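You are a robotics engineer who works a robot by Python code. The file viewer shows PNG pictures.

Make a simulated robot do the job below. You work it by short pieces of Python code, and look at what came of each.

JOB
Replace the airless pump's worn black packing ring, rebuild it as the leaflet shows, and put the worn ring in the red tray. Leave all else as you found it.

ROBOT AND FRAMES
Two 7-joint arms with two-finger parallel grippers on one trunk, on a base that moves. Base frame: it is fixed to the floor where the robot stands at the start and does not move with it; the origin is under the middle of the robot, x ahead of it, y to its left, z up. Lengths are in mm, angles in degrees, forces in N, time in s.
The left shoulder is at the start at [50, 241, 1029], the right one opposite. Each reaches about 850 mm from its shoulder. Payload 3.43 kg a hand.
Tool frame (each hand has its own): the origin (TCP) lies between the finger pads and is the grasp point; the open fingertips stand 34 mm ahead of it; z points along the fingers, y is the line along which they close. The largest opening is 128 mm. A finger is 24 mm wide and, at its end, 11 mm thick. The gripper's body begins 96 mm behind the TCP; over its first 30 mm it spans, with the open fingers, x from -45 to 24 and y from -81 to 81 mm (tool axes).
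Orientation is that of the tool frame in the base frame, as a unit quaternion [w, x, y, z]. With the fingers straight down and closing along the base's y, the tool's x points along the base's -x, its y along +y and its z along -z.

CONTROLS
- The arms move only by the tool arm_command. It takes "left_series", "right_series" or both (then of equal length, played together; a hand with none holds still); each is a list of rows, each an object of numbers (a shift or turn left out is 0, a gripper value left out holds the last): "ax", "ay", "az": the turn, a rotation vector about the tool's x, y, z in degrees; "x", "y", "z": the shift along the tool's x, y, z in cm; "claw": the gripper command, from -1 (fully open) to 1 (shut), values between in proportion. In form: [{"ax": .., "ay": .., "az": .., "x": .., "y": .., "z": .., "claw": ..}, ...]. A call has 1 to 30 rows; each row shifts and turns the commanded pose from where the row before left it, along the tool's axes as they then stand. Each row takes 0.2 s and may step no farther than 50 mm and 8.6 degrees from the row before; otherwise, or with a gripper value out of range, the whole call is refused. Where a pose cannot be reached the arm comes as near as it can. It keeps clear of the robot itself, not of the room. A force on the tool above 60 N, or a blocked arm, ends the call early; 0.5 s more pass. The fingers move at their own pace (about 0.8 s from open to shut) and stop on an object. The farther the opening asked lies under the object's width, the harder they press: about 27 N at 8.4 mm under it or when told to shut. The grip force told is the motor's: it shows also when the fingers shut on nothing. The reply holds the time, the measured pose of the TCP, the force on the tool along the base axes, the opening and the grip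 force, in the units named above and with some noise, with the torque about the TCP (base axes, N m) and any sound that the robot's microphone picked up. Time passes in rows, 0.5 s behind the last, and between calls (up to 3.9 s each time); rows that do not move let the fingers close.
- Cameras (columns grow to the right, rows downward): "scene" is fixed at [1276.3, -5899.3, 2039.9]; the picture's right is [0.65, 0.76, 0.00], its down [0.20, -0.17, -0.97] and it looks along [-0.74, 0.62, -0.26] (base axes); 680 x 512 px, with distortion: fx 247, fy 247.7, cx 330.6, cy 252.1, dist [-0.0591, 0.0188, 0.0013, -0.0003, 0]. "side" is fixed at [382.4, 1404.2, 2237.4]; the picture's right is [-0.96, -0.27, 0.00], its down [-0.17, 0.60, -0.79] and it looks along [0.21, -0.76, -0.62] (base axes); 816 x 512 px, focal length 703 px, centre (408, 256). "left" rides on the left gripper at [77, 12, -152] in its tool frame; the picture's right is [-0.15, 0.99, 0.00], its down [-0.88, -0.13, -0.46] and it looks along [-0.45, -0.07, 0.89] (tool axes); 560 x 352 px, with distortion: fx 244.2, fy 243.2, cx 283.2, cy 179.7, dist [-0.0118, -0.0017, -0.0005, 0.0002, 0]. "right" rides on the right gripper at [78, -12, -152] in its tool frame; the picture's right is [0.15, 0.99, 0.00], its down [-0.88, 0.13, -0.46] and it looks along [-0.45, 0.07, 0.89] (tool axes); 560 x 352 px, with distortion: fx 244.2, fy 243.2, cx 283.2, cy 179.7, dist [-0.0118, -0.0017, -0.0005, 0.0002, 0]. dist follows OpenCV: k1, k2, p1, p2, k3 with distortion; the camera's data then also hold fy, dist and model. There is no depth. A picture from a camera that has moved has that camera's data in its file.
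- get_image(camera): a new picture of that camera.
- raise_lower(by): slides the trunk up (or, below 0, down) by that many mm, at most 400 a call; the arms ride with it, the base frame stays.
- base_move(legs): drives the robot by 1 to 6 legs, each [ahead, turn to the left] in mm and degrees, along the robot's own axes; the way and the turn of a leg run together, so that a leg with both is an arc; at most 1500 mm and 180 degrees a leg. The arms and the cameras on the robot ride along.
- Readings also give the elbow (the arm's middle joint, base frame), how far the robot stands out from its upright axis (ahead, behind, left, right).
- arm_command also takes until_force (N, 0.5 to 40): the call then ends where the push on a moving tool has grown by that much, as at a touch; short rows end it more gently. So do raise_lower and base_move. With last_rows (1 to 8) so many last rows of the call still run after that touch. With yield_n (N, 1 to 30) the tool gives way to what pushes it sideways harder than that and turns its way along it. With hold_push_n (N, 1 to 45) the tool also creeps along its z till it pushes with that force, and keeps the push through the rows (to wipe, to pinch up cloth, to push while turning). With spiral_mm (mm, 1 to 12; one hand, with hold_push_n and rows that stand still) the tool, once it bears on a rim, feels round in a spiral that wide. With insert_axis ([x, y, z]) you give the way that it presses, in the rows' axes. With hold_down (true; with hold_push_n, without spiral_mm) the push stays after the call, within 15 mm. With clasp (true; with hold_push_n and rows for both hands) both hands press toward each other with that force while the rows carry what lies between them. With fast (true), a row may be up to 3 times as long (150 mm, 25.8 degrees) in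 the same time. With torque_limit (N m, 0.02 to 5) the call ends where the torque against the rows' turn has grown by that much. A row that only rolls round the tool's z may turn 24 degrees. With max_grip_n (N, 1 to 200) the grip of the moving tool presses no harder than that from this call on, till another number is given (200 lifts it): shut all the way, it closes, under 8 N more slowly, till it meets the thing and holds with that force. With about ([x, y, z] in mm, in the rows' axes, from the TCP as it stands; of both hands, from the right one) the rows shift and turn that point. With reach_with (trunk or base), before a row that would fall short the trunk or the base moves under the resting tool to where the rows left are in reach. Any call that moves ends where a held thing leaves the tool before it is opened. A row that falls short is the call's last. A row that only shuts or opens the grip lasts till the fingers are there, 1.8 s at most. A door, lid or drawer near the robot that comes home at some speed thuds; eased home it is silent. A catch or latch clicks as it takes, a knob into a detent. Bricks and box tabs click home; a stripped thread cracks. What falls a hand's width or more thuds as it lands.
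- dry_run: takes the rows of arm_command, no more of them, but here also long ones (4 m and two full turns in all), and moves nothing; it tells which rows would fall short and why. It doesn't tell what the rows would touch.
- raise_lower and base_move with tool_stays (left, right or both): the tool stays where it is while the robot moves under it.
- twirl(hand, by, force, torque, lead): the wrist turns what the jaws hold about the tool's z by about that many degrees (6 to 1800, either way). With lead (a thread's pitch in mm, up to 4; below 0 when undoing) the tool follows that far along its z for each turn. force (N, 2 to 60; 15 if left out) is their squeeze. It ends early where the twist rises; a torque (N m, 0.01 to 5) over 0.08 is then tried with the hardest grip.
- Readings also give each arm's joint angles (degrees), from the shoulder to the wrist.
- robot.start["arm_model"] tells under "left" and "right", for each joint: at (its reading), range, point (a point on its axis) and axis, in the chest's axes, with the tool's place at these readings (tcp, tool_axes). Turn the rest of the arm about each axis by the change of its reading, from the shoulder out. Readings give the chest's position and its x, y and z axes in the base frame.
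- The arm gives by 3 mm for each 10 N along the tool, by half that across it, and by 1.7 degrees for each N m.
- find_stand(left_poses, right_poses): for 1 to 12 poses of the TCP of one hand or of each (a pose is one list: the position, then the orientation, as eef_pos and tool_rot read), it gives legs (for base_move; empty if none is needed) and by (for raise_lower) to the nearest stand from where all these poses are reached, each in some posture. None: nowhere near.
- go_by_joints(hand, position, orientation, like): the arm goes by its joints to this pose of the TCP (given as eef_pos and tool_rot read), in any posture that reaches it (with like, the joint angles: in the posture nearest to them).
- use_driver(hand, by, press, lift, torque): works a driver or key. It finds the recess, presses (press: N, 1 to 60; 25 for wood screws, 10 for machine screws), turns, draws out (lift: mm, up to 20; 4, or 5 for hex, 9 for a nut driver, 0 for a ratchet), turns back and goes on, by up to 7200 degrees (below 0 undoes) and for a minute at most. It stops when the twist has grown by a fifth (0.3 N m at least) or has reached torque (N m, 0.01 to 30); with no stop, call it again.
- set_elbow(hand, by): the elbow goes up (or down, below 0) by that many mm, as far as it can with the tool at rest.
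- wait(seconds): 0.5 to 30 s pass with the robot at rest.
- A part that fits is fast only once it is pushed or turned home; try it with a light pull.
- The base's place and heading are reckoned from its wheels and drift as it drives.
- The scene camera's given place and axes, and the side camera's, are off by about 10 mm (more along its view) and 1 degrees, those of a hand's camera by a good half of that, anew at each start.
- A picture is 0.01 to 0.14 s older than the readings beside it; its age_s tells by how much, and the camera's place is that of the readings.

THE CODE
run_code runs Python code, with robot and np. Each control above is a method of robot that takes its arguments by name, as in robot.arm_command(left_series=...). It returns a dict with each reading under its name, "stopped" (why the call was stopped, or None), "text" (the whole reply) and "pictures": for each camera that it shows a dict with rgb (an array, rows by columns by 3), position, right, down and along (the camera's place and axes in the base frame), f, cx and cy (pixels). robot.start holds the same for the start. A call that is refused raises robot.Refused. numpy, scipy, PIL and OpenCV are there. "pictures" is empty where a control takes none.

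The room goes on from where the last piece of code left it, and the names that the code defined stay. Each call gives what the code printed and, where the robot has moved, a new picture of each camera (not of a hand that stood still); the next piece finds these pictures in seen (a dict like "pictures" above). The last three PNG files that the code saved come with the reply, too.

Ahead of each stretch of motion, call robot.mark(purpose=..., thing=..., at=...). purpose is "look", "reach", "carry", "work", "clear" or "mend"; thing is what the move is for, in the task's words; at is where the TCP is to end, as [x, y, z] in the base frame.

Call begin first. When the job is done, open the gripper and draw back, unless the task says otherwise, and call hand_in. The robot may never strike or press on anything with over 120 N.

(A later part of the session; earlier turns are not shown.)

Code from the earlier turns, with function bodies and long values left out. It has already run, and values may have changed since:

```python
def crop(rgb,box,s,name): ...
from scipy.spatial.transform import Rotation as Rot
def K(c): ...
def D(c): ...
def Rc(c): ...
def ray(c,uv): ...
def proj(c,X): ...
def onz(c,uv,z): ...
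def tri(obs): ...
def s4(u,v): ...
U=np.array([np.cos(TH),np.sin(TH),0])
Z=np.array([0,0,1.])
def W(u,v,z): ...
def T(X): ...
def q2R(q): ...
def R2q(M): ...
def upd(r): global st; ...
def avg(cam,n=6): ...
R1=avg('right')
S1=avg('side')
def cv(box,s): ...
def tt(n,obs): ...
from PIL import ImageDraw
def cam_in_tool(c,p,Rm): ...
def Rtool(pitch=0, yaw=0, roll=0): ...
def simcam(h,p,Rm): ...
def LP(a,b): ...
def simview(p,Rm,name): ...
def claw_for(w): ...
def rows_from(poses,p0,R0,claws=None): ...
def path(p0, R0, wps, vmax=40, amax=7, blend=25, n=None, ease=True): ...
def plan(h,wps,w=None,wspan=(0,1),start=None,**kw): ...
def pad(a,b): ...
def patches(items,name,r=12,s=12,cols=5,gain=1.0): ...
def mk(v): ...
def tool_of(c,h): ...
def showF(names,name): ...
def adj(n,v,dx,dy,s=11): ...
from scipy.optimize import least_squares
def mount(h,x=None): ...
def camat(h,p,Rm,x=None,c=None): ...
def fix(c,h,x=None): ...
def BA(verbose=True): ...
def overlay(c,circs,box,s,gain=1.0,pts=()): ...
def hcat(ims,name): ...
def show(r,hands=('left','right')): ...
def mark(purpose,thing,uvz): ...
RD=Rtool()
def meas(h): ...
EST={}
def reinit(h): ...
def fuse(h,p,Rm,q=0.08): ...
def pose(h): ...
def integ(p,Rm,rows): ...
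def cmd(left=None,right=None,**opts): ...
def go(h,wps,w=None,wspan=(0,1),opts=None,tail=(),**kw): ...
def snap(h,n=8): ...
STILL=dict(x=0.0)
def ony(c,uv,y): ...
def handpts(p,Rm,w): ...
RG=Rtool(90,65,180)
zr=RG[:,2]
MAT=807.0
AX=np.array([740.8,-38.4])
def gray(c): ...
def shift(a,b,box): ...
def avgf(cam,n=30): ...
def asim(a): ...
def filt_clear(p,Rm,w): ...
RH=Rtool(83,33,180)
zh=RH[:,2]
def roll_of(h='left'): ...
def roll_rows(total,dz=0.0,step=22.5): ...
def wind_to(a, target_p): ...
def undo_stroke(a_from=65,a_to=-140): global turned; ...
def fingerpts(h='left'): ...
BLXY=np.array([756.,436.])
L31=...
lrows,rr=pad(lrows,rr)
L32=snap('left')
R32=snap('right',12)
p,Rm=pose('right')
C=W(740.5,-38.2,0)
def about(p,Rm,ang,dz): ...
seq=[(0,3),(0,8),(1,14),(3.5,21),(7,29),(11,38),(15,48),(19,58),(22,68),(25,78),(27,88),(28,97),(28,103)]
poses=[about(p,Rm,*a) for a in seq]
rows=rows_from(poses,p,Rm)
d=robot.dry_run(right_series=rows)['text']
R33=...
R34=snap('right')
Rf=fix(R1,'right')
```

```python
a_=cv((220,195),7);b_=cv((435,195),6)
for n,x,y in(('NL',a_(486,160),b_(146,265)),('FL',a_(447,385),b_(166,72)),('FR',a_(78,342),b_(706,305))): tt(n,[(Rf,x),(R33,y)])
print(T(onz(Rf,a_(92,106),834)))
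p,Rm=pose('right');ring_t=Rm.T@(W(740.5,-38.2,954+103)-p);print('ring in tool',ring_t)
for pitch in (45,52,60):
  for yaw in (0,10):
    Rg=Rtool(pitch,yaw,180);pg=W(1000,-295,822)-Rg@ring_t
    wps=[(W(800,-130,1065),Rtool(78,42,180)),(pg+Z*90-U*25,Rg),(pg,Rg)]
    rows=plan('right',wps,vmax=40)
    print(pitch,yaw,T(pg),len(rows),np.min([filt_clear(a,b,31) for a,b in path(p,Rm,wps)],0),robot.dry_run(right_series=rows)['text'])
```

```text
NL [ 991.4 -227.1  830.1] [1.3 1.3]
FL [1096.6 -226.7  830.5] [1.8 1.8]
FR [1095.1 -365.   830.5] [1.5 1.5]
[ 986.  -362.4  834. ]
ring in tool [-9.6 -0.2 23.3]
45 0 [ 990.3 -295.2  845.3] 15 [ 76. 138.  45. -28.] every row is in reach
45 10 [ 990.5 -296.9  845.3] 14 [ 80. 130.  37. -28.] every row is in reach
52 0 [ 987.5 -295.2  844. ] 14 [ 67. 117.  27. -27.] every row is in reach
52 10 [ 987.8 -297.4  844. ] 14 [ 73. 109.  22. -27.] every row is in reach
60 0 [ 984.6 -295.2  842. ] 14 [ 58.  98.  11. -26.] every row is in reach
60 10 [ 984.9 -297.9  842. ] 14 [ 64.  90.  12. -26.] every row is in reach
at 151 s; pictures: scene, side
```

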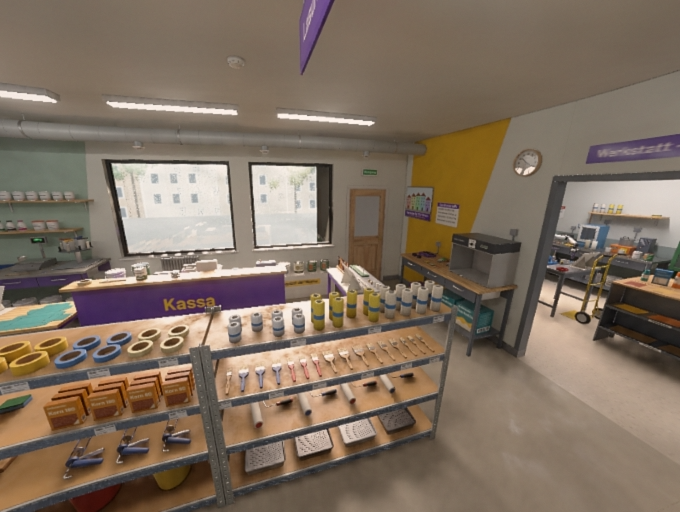

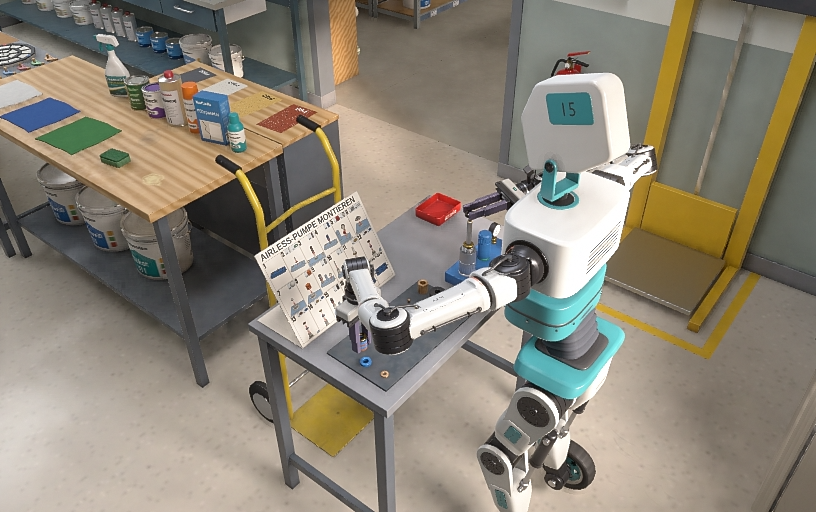

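```python
RT=Rtool(50,5,180);PT=W(1046,-296,821)-RT@ring_t
mark('carry','worn black packing ring to the red tray',T(PT))
wps=[(W(800,-130,1068),Rtool(78,42,180)),(PT+Z*110-U*45,Rtool(52,7,180)),(PT+Z*35,RT)]
rows=plan('right',wps,vmax=40)
d=robot.dry_run(right_series=rows)['text'];print(d)
if d.startswith('every'):
    r=cmd(right=rows);print('elbow',T(r['right_elbow']))
    R35=snap('right')
    hcat([overlay(R35,[(1046,-296,807,15.5)],(170,60,420,270),5,1.2,pts=[W(u,v,831) for u in(991,1096) for v in(-227,-365)])],'a.png')
```

```text
every row is in reach
t 154.6 stopped: None
right T [1034.8 -296.6  878.8] rv [-74.7   3.4 158.7] F [-0.7 -1.5 -0.1] tq(x100) [-0.4  0.9  0. ] w 30.1 gf 16.4 J [49.2, 49.1, -58.4, 74.8, 45.6, -34.3, -153.7]
   right joints allow a turn about the tool's z of : [360.0, -110.0]
elbow [ 570.4 -394.3 1077.1]
at 155 s; pictures: scene, right, side, a.png
```

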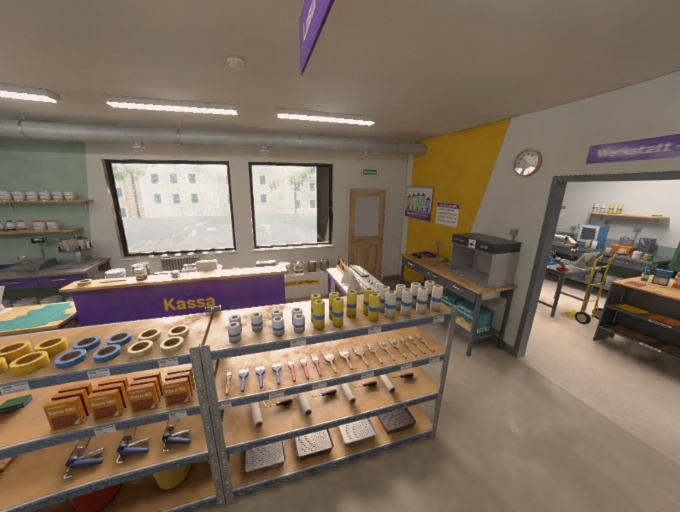

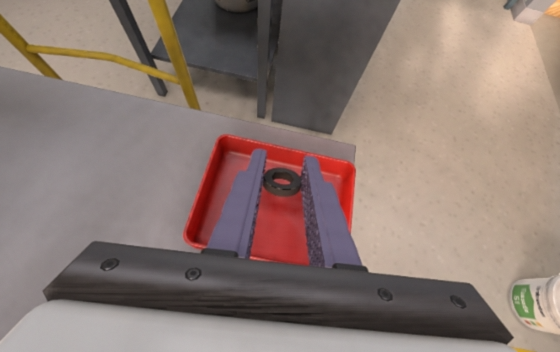

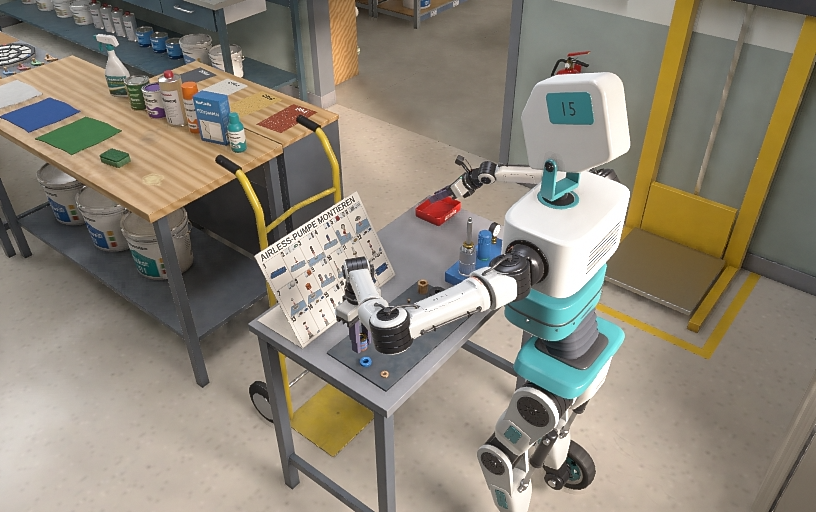

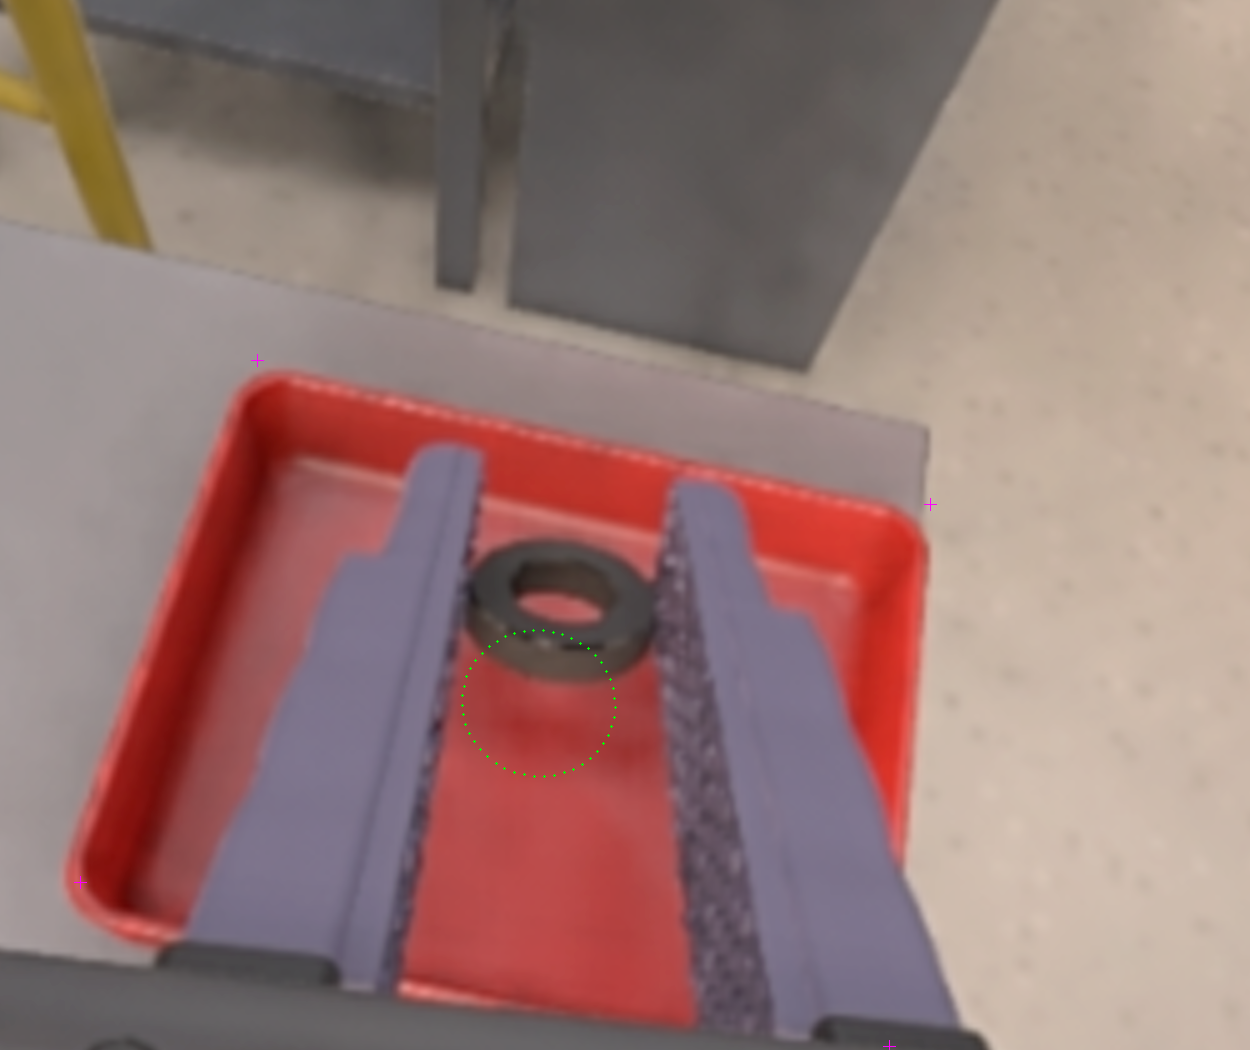

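```python
p,Rm=pose('right')
rows=rows_from([(p-Z*d,Rm) for d in (5,10,15,20,25,29,32,34,36,38,40,42)],p,Rm)
r=cmd(right=rows,until_force=2.5)
mark('clear','worn black packing ring',T(p+Z*40))
r=cmd(right=[dict(claw=claw_for(52)),STILL])
R36=snap('right')
hcat([overlay(R36,[],(170,60,420,270),4,1.2)],'a.png')
```

```text
t 157.5 stopped: None
right T [1035.  -296.7  837.3] rv [-74.8   3.4 158.6] F [0.3 0.7 0.5] tq(x100) [2.4 2.1 0. ] w 30.1 gf 15.6 J [46.8, 46.1, -59.6, 68.8, 44.3, -28.6, -154.3]
   right joints allow a turn about the tool's z of : [360.0, -130.0]
t 158.4 stopped: None
right T [1035.2 -296.6  837.1] rv [-74.6   3.5 158.8] F [-0.6 -0.   0. ] tq(x100) [-2.5  3.3 -1. ] w 52.2 gf 0.2 J [47.2, 46.1, -59.9, 68.6, 45.3, -29.0, -155.0]
   left_mean force : [-0.36, 0.03, -0.52]
   right_mean force : [-0.02, 0.18, -0.14]
   right joints allow a turn about the tool's z of : [360.0, -130.0]
at 158 s; pictures: scene, right, side, a.png
```

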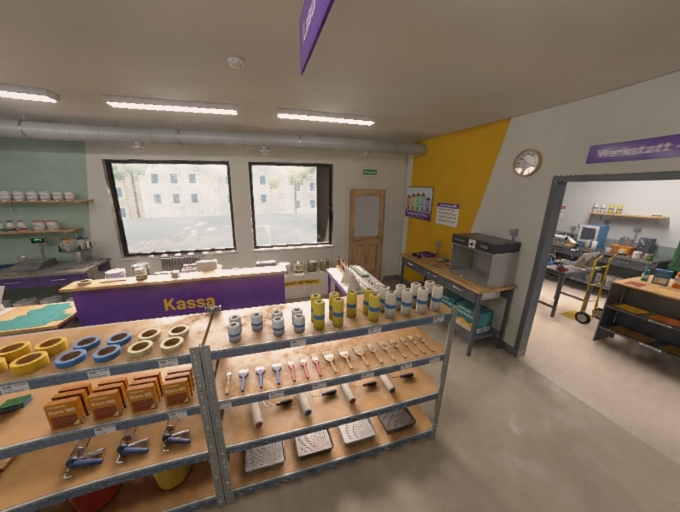

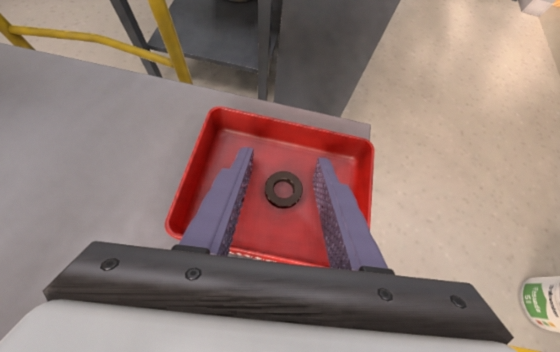

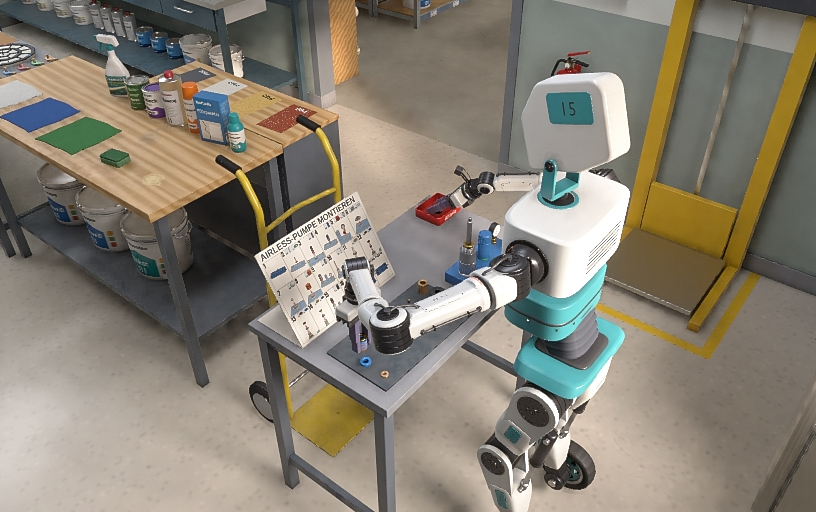

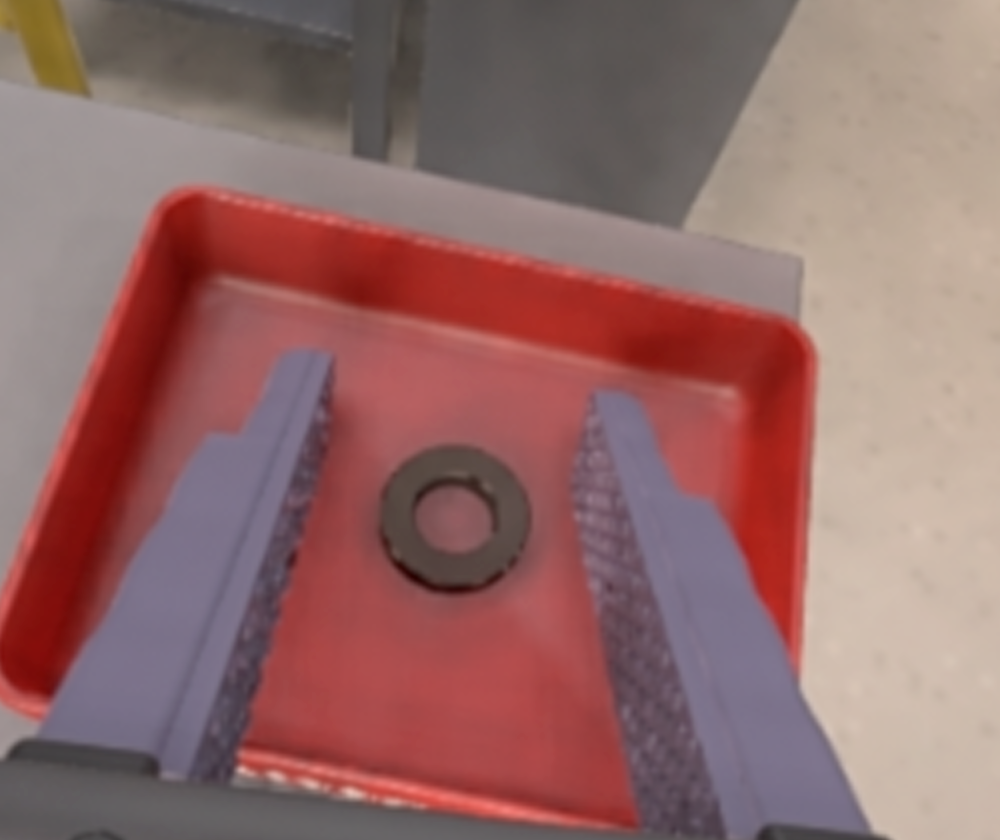

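```python
from scipy.ndimage import map_coordinates
def edge_pts(img,center,r0,r1,angs,sign):
    # strongest radial step of a scalar picture
    out=[]
    for a in angs:
        rr=np.arange(r0,r1,0.1);d=np.array([np.cos(a),np.sin(a)])
        v=map_coordinates(img,[center[1]+rr*d[1],center[0]+rr*d[0]],order=3);g=np.gradient(v)*sign
        i=np.argmax(g);out.append(center+rr[i]*d)
    return np.array(out)
def fit_sil(c,pts,z0,z1,rad,xy0,inner=False,free_r=False):
    # points lie on the silhouette of an upright cylinder (outer) or on its see-through hole (inner)
    def res(x):
        r=x[2] if free_r else rad;out=[]
        for uv in pts:
            ds=[np.linalg.norm(T(onz(c,uv,z))[:2]-x[:2]) for z in np.linspace(z0,z1,5)]
            out.append((max(ds) if inner else min(ds))-r)
        return out
    s=least_squares(res,list(xy0)+([rad] if free_r else []),loss='soft_l1',f_scale=0.3);return s.x,np.std(s.fun)
L37=snap('left',16);I=L37['rgb'].astype(float);blue=I[...,2]-I[...,0];lum=I.mean(2)
c0_=proj(L37,W(755,436.3,813))
po=edge_pts(blue,c0_,12,21,np.radians(np.arange(150,391,8)),-1);pi_=edge_pts(blue,c0_,4,11,np.radians(np.arange(0,360,12)),1)
with np.printoptions(precision=2):
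    print('outer',fit_sil(L37,po,807.7,814.3,16,BLXY),fit_sil(L37,po,807.7,814.3,16,BLXY,free_r=True));print('hole',fit_sil(L37,pi_,807.7,814.3,8.5,BLXY,inner=True,free_r=True))
    p,Rm=pose('left');pt=T(p);zb=pt[2]-37.2
    c1=proj(L37,W(pt[0],pt[1],zb+39));yel=I[...,0]+I[...,1]-2*I[...,2]
    ptop=edge_pts(yel,c1,18,28,np.radians(np.r_[np.arange(30,151,8),np.arange(215,326,8)]),-1)
    print('top ring',fit_sil(L37,ptop,zb+32.7,zb+39.3,16,pt[:2],free_r=True),fit_sil(L37,ptop,zb+32.7,zb+39.3,16,pt[:2]),'tcp',pt)
    c2=proj(L37,W(pt[0],pt[1],zb+1));pb=edge_pts(I[...,0]-I[...,2],c2,16,23,np.radians(np.arange(225,316,6)),-1)
    print('low ring',fit_sil(L37,pb,zb+0.7,zb+7.3,16,pt[:2]))
im=overlay(L37,[],(250,100,320,205),9,1.2);d=ImageDraw.Draw(im)
for uv in np.r_[po,pi_,ptop,pb]:
    x,y=(uv[0]-250+.5)*9,(uv[1]-100+.5)*9;d.ellipse([x-2,y-2,x+2,y+2],fill='red')
im.save('a.png')
p,Rm=pose('right');OBS=W(*AX,1005)-zr*105
wps=[(p+Z*70-U*15,Rm),(W(880,-255,1020),Rtool(68,25,180)),(W(740,-175,1020),Rtool(86,55,180)),(OBS,RG)]
print(np.array([filt_clear(a,b,90) for a,b in path(p,Rm,wps)]).T)
rr=plan('right',wps,w=96,wspan=(0.3,1));print(robot.dry_run(right_series=rr)['text'])
```

```text
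outer (array([754.22, 436.53]), np.float64(0.1760561362885201)) (array([754.18, 436.53,  15.95]), np.float64(0.17525426289309023))
hole (array([754.4 , 436.54,   8.55]), np.float64(0.23381581836175402))
top ring (array([767.06, 435.52,  15.78]), np.float64(0.18781767265533408)) (array([767.02, 435.59]), np.float64(0.19958470782071464)) tcp [767.1  435.35 897.51]
low ring (array([767.24, 435.42]), np.float64(0.21447292293194406))
[[133. 130. 125. 116. 107. 100. 100. 101.  92.  76.  67.  68.  67.  59.  56.]
 [159. 168. 170. 159. 151. 146. 146. 144. 138. 131. 126. 121. 111.  99.  92.]
 [ 71.  72.  75.  66.  59.  63.  79.  83.  82.  82.  82.  79.  68.  49.  41.]
 [-20.  12.  44.  69.  93. 118. 143. 155. 157. 155. 149. 144. 135. 124. 119.]]
every row is in reach
at 158 s; pictures: scene, side, a.png
```

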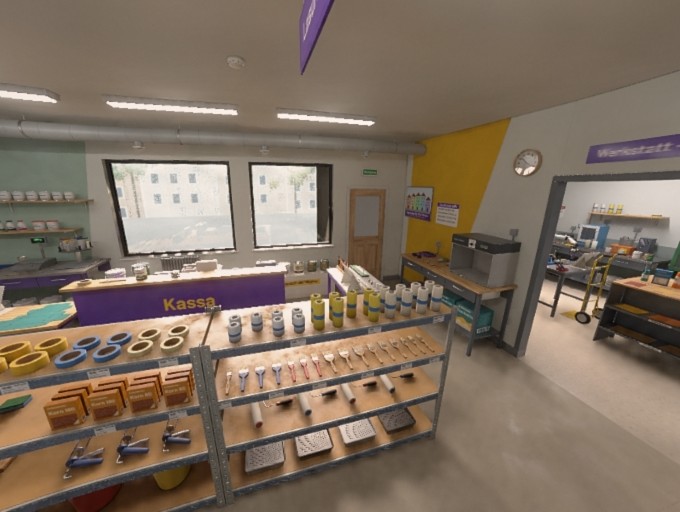

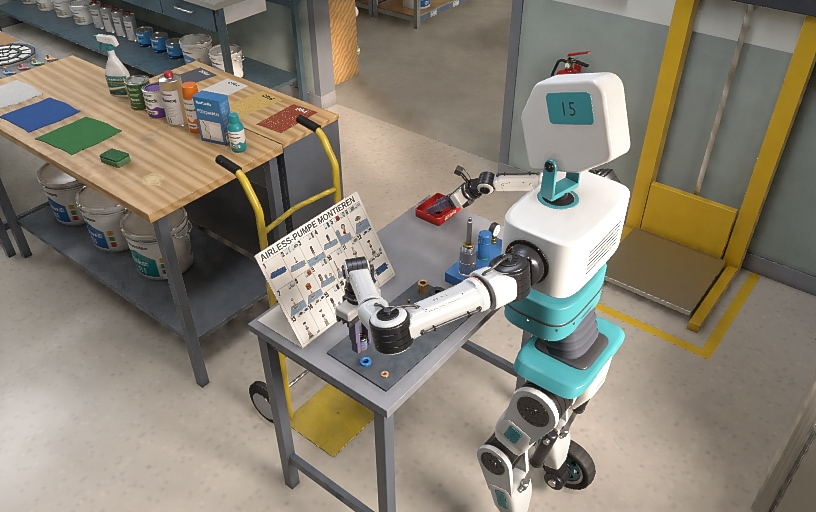

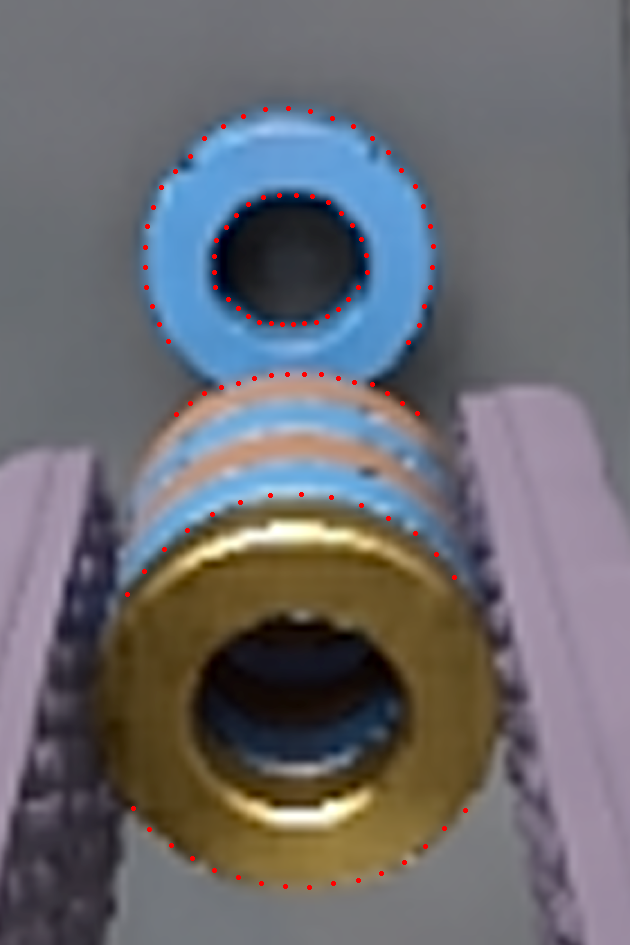

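```python
BLXY=np.array([754.25,436.45])
mark('carry','five packing rings onto the new blue ring',(*BLXY,852))
lrows=plan('left',[(W(*BLXY,872),RD),(W(*BLXY,855.5),RD)],vmax=14,blend=8)
lrows,rr2=pad(lrows,rr)
r=cmd(left=lrows,right=rr2)
def low_vs_blue(show_=True):
    c=snap('left',16);I=c['rgb'].astype(float);blue=I[...,2]-I[...,0];pt=T(pose('left')[0]);zb=pt[2]-37.2
    c0_=proj(c,W(pt[0],pt[1],808));po=edge_pts(blue,c0_,15.5,23,np.radians(np.arange(215,326,5)),-1)
    xb,sd=fit_sil(c,po,807.7,814.3,16,pt[:2])
    with np.printoptions(precision=2): print('blue',xb,sd,'tcp',pt,'diff',xb-pt[:2])
    im=overlay(c,[],(250,120,320,205),11,1.2);d=ImageDraw.Draw(im)
    for uv in po:
        x,y=(uv[0]-250+.5)*11,(uv[1]-120+.5)*11;d.ellipse([x-2,y-2,x+2,y+2],fill='red')
    im.save('a.png');return xb,c
xb,L38=low_vs_blue();R38=snap('right')
```

```text
t 163.7 stopped: None
left T [754.7 436.1 855.3] rv [ 0.  -0.   0.1] F [ 0.4  0.7 -0.6] tq(x100) [ 3. -2.  0.] w 31.8 gf 16.4 J [76.1, 71.6, -95.8, 107.9, -100.3, 73.3, -142.0]
right T [ 697.  -134.  1005.2] rv [-87.2  55.7  87.3] F [-0.6  0.3  0.1] tq(x100) [-0.9 -0.4  0. ] w 95.7 gf 0.1 J [-42.0, 72.1, 7.2, 121.1, -4.7, 41.3, -124.5]
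   left joints allow a turn about the tool's z of : [30.0, -310.0]
   right joints allow a turn about the tool's z of : [320.0, -100.0]
blue [755.03 436.03] 0.08892811082474711 tcp [754.7  436.14 855.26] diff [ 0.33 -0.11]
at 164 s; pictures: scene, right, left, side, a.png
```

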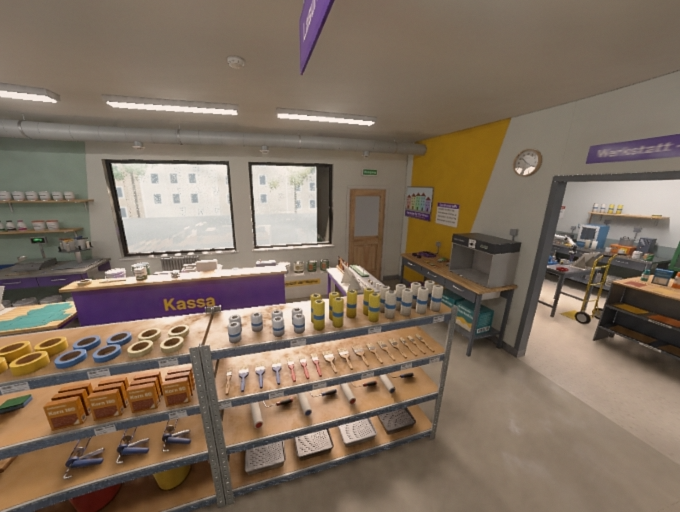

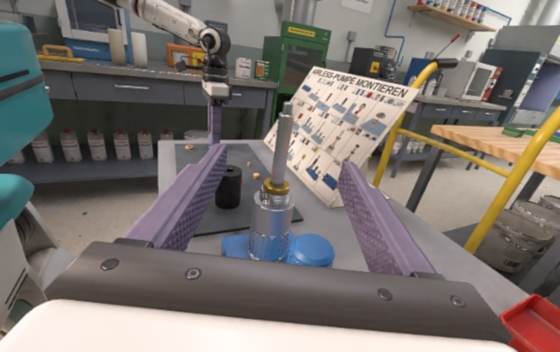

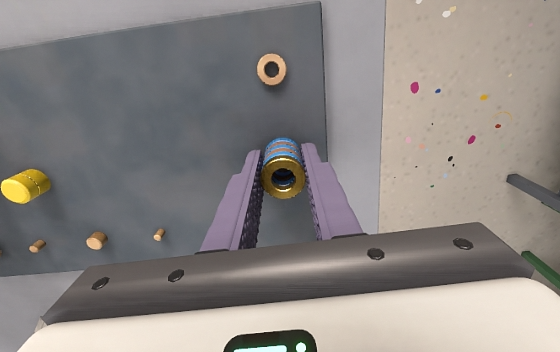

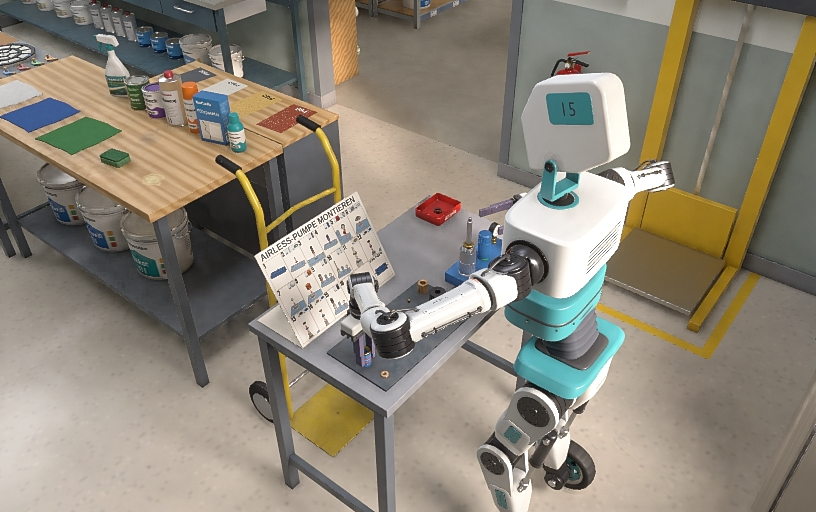

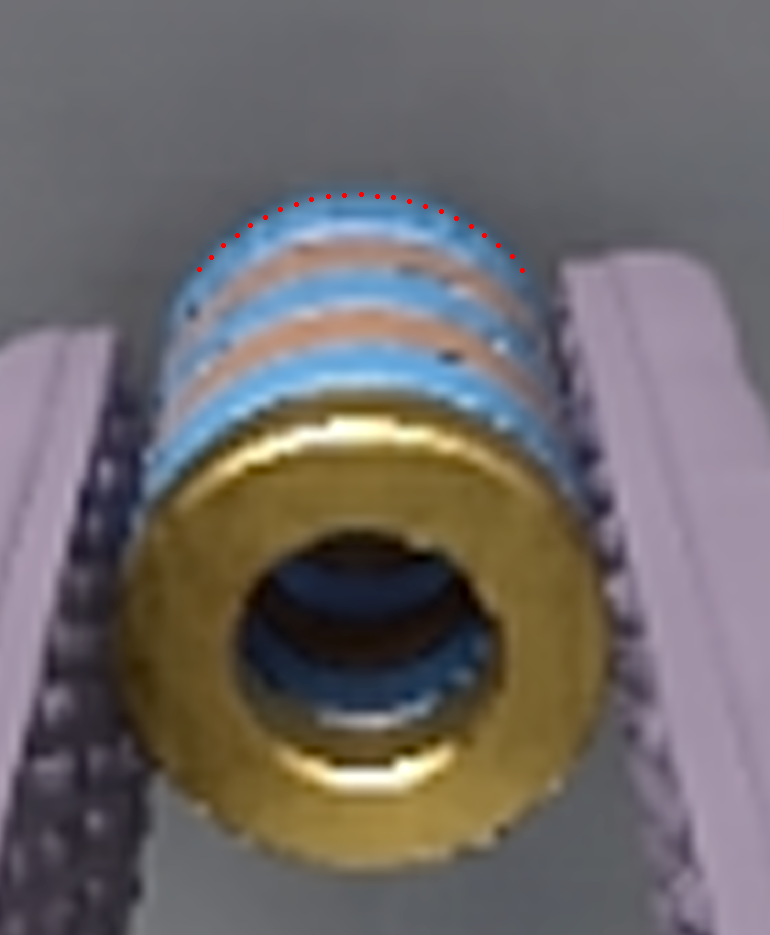

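```python
p0,Rm0=pose('left')
r=cmd(left=[dict(x=-0.02,z=0.12)]+[dict(z=0.1)]*8,until_force=3)
zc=T(pose('left')[0])[2]
EST['left'][0]=W(T(p0)[0]+0.2,T(p0)[1],zc);EST['left'][1]=Rm0
xb,L39=low_vs_blue()
```

```text
t 165.2 stopped: stopped in row 5 (left hand): the force on the tool changed by as much as was asked; the commanded pose now lies on the row's line, as far along as the tool got
left T [753.4 435.8 852.3] rv [ 0.1 -0.   0.2] F [-0.2 -0.4 -0.1] tq(x100) [-2.1  2.4  0. ] w 31.8 gf 15.7 J [75.7, 71.5, -95.8, 107.7, -100.5, 73.0, -142.0]
   left joints allow a turn about the tool's z of : [30.0, -310.0]
   stopped in row 5 (left hand) : the force on the tool changed by as much as was asked; the commanded pose now lies on the row's line, as far along as the tool got
blue [755.01 436.17] 0.1629397068027301 tcp [754.9  436.14 852.32] diff [0.12 0.03]
at 165 s; pictures: scene, right, side, a.png
```

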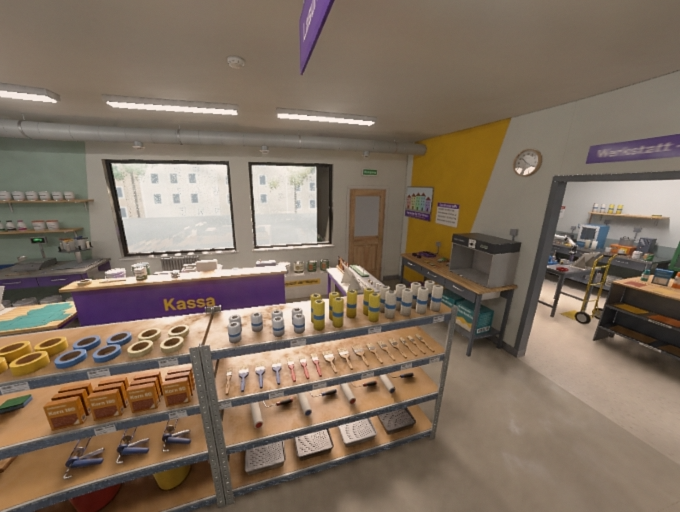

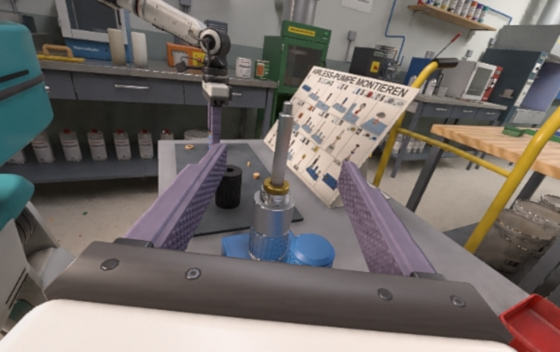

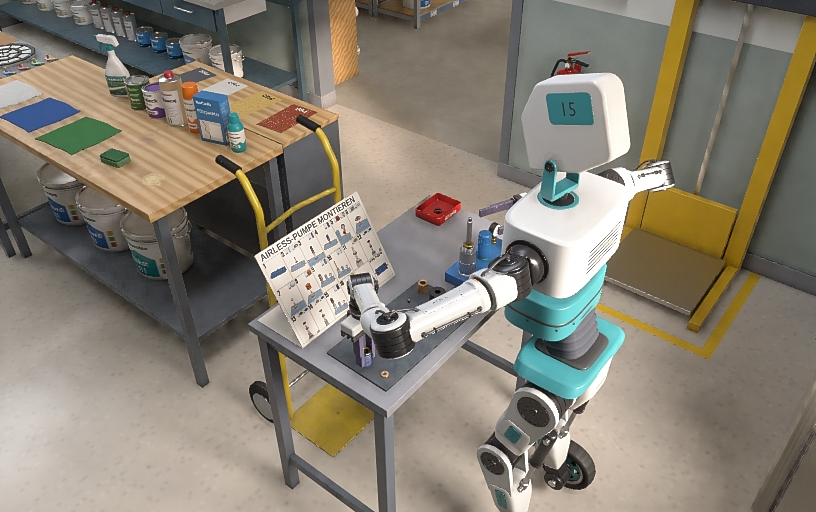

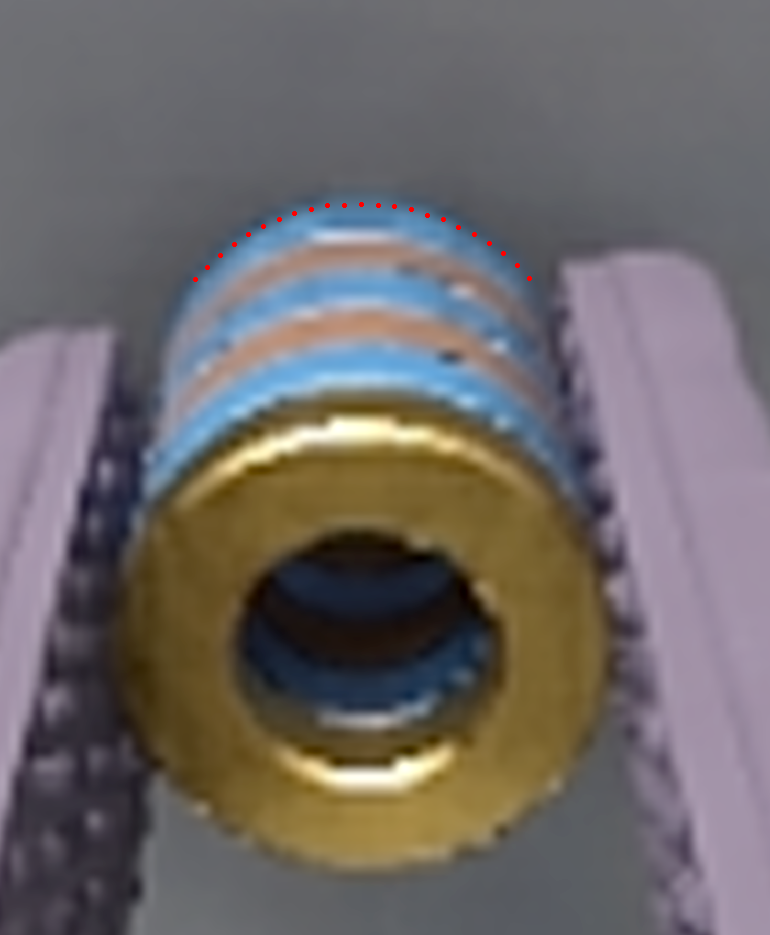

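```python
mark('reach','new blue packing ring, with the five on it',(*BLXY,843.3))
r=cmd(left=[dict(claw=claw_for(41)),dict(z=0.45),dict(z=0.45),STILL,dict(claw=1.0),STILL,STILL])
L40=snap('left');G6=pose('left');OFF6=T(G6[0])[2]-MAT
mark('carry','six packing rings onto the rod',(*AX,1090))
r=cmd(left=[dict(z=-0.4),dict(z=-1.0),dict(z=-1.2)])
L41=snap('left',12)
hcat([overlay(c,[],(250,110,320,215),8,1.2) for c in (L40,L41)],'a.png');print(OFF6)
```

```text
t 168.1 stopped: None
left T [754.3 435.8 843.8] rv [ 0.1 -0.   0.1] F [ 0.3 -0.1  0.1] tq(x100) [ 1.9 -4.6  0. ] w 31.8 gf 15.7 J [74.7, 71.0, -96.2, 107.0, -101.1, 71.8, -141.9]
   left_mean force : [0.17, -0.02, -0.15]
   right_mean force : [0.06, -0.15, 0.09]
   left joints allow a turn about the tool's z of : [30.0, -310.0]
t 169.1 stopped: None
left T [753.9 436.1 870. ] rv [ 0.1 -0.   0.2] F [-0.7 -0.5 -1. ] tq(x100) [ 1. -5. -1.] w 31.8 gf 16.2 J [77.0, 72.5, -94.3, 109.0, -99.2, 75.6, -142.2]
   left joints allow a turn about the tool's z of : [30.0, -310.0]
36.820677882330756
at 169 s; pictures: scene, left, side, a.png
```

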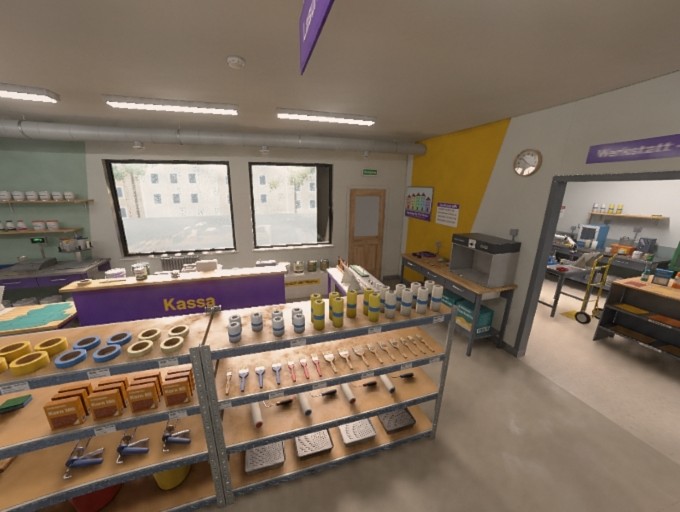

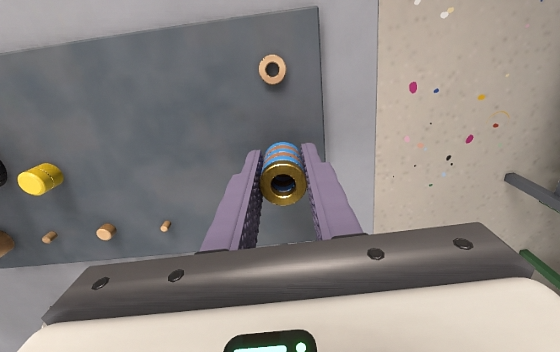

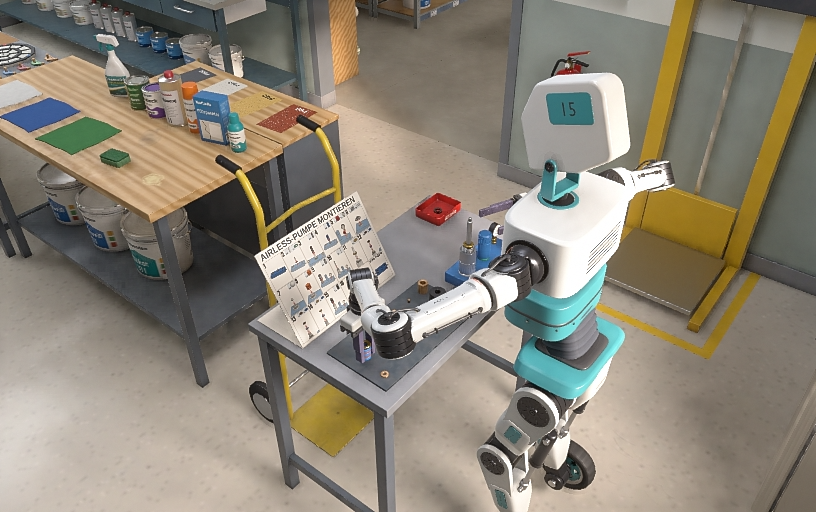

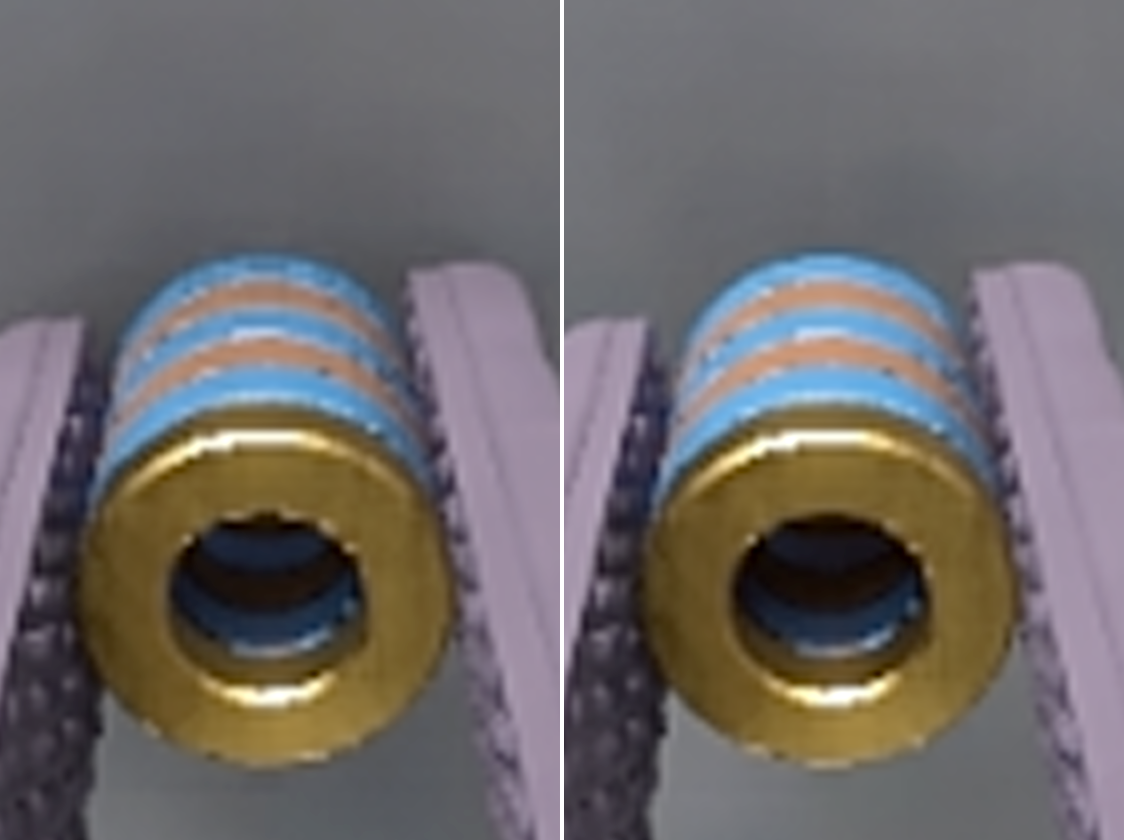

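```python
wps=[(W(755,400,960),RD),(W(755,80,1098),RD),(W(755,-38.2,1102),RD)]
r=go('left',wps,vmax=40,blend=30)
L42=snap('left',16);R42=snap('right',16)
pt=T(pose('left')[0]);zb=pt[2]-OFF6
cs=[(*AX,1044,4.7),(*AX,1033,8),(*AX,950,16,'red'),(pt[0],pt[1],zb+0.7,16,'cyan')]
hcat([overlay(L42,cs,(255,100,312,175),12,1.5),overlay(R42,cs,(255,45,330,140),9,1.5)],'a.png')
```

```text
t 172.6 stopped: None
left T [ 755.3  -37.5 1101.6] rv [ 0.  -0.   0.1] F [ 0.3 -0.1  0. ] tq(x100) [ 0.2 -3.2 -2. ] w 31.8 gf 16.4 J [103.0, -6.9, -81.8, 73.8, -79.2, 99.8, -97.4]
   left joints allow a turn about the tool's z of : [70.0, -280.0]
at 173 s; pictures: scene, right, left, side, a.png
```

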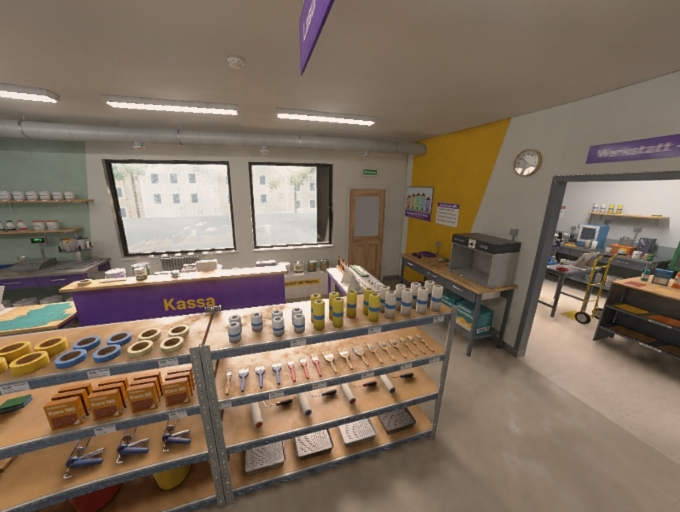

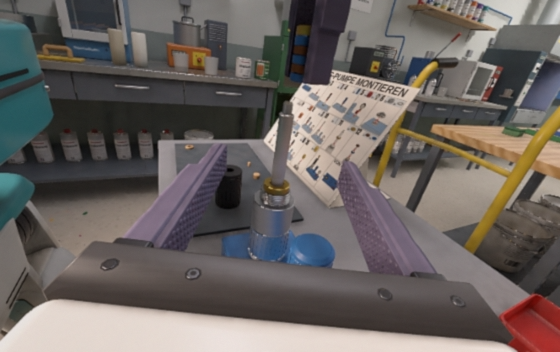

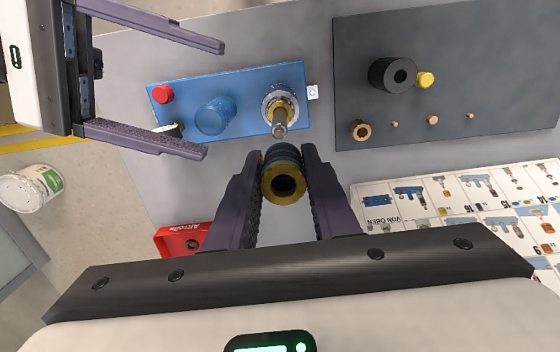

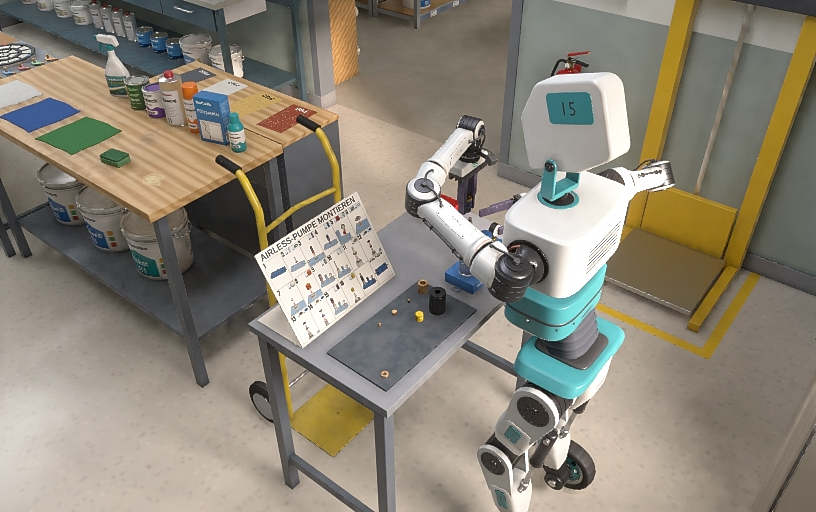

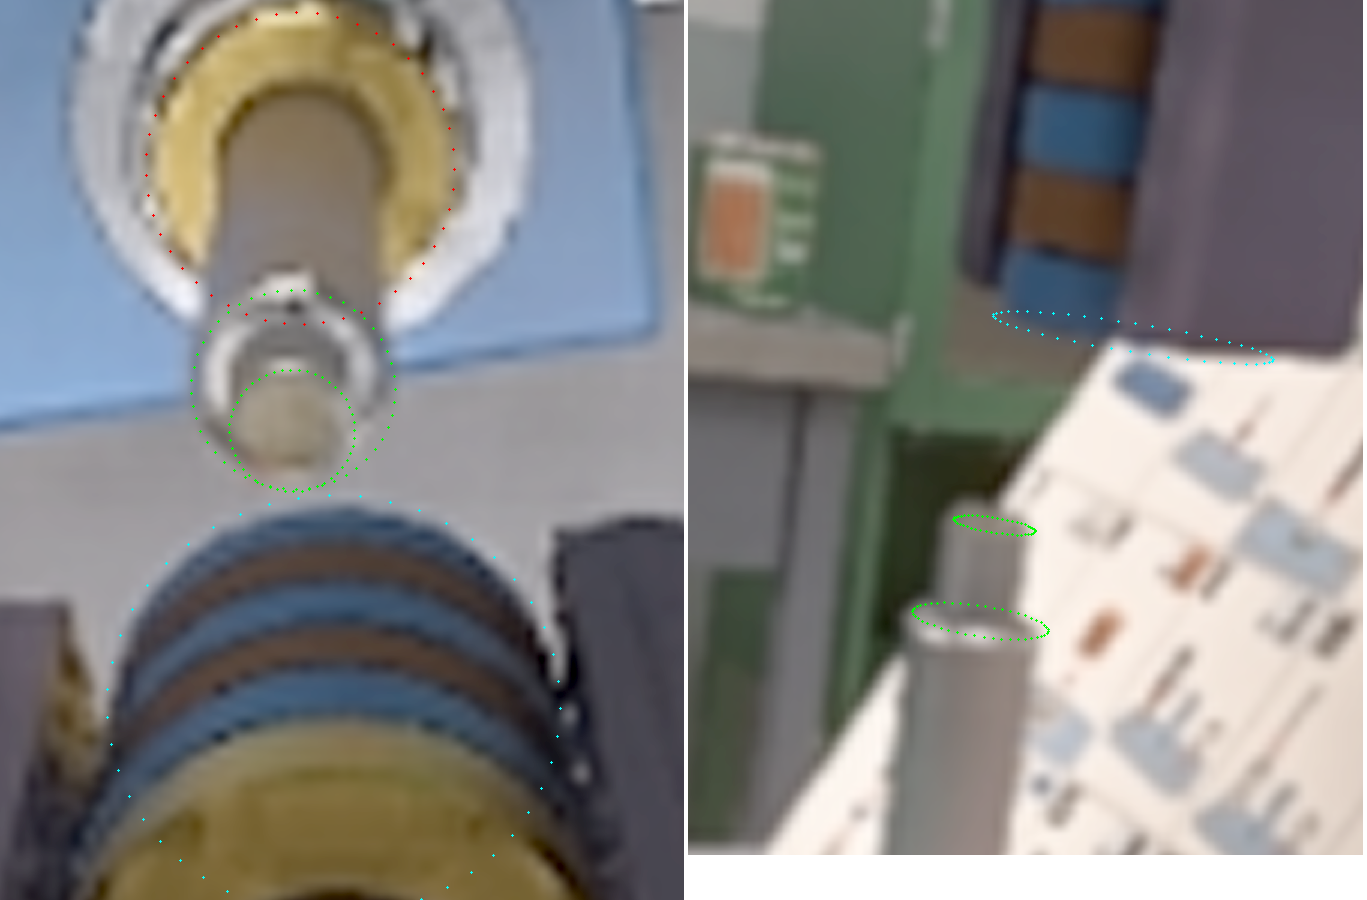

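```python
mark('carry','six packing rings onto the rod',(*AX,987))
r=go('left',[(W(739.5,-38.4,1092),RD),(W(739.5,-38.4,1075),RD)],vmax=10,blend=4)
R43=snap('right');L43=snap('left')
p,Rm=pose('left')
zs=[1072,1069,1066,1062]+list(np.arange(1057,991,-5))+[989.5,988,986.5,985,983.5,982]
rows=rows_from([(W(np.interp(z,[990,1060],[740.2,739.5]),np.interp(z,[990,1060],[-38.1,-38.4]),z),RD) for z in zs],p,Rm)
r=cmd(left=rows,until_force=6)
R44=snap('right');L44=snap('left')
hcat([overlay(R43,[],(250,60,330,160),6,1.5),overlay(R44,[],(240,90,330,220),6,1.5),overlay(L44,[],(245,120,325,240),6,1.5)],'a.png')
```

```text
t 174.3 stopped: None
left T [ 739.7  -38.8 1074.9] rv [ 0.1  0.  -0.1] F [-0.4  0.8 -0.4] tq(x100) [ 2.2 -0.1  2. ] w 31.8 gf 16.4 J [100.6, -6.1, -83.4, 79.0, -80.5, 97.2, -93.1]
   left joints allow a turn about the tool's z of : [80.0, -280.0]
t 179.9 stopped: stopped in row 24 (left hand): the force on the tool changed by as much as was asked; the commanded pose now lies on the row's line, as far along as the tool got
left T [739.8 -39.2 985.5] rv [ 0.1  0.1 -0.2] F [-0.4  0.1  0.1] tq(x100) [ 0.  0. -1.] w 31.8 gf 16.1 J [93.2, -5.3, -91.6, 82.3, -86.6, 88.4, -91.9]
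   left joints allow a turn about the tool's z of : [80.0, -270.0]
   stopped in row 24 (left hand) : the force on the tool changed by as much as was asked; the commanded pose now lies on the row's line, as far along as the tool got
at 180 s; pictures: scene, right, left, side, a.png
```

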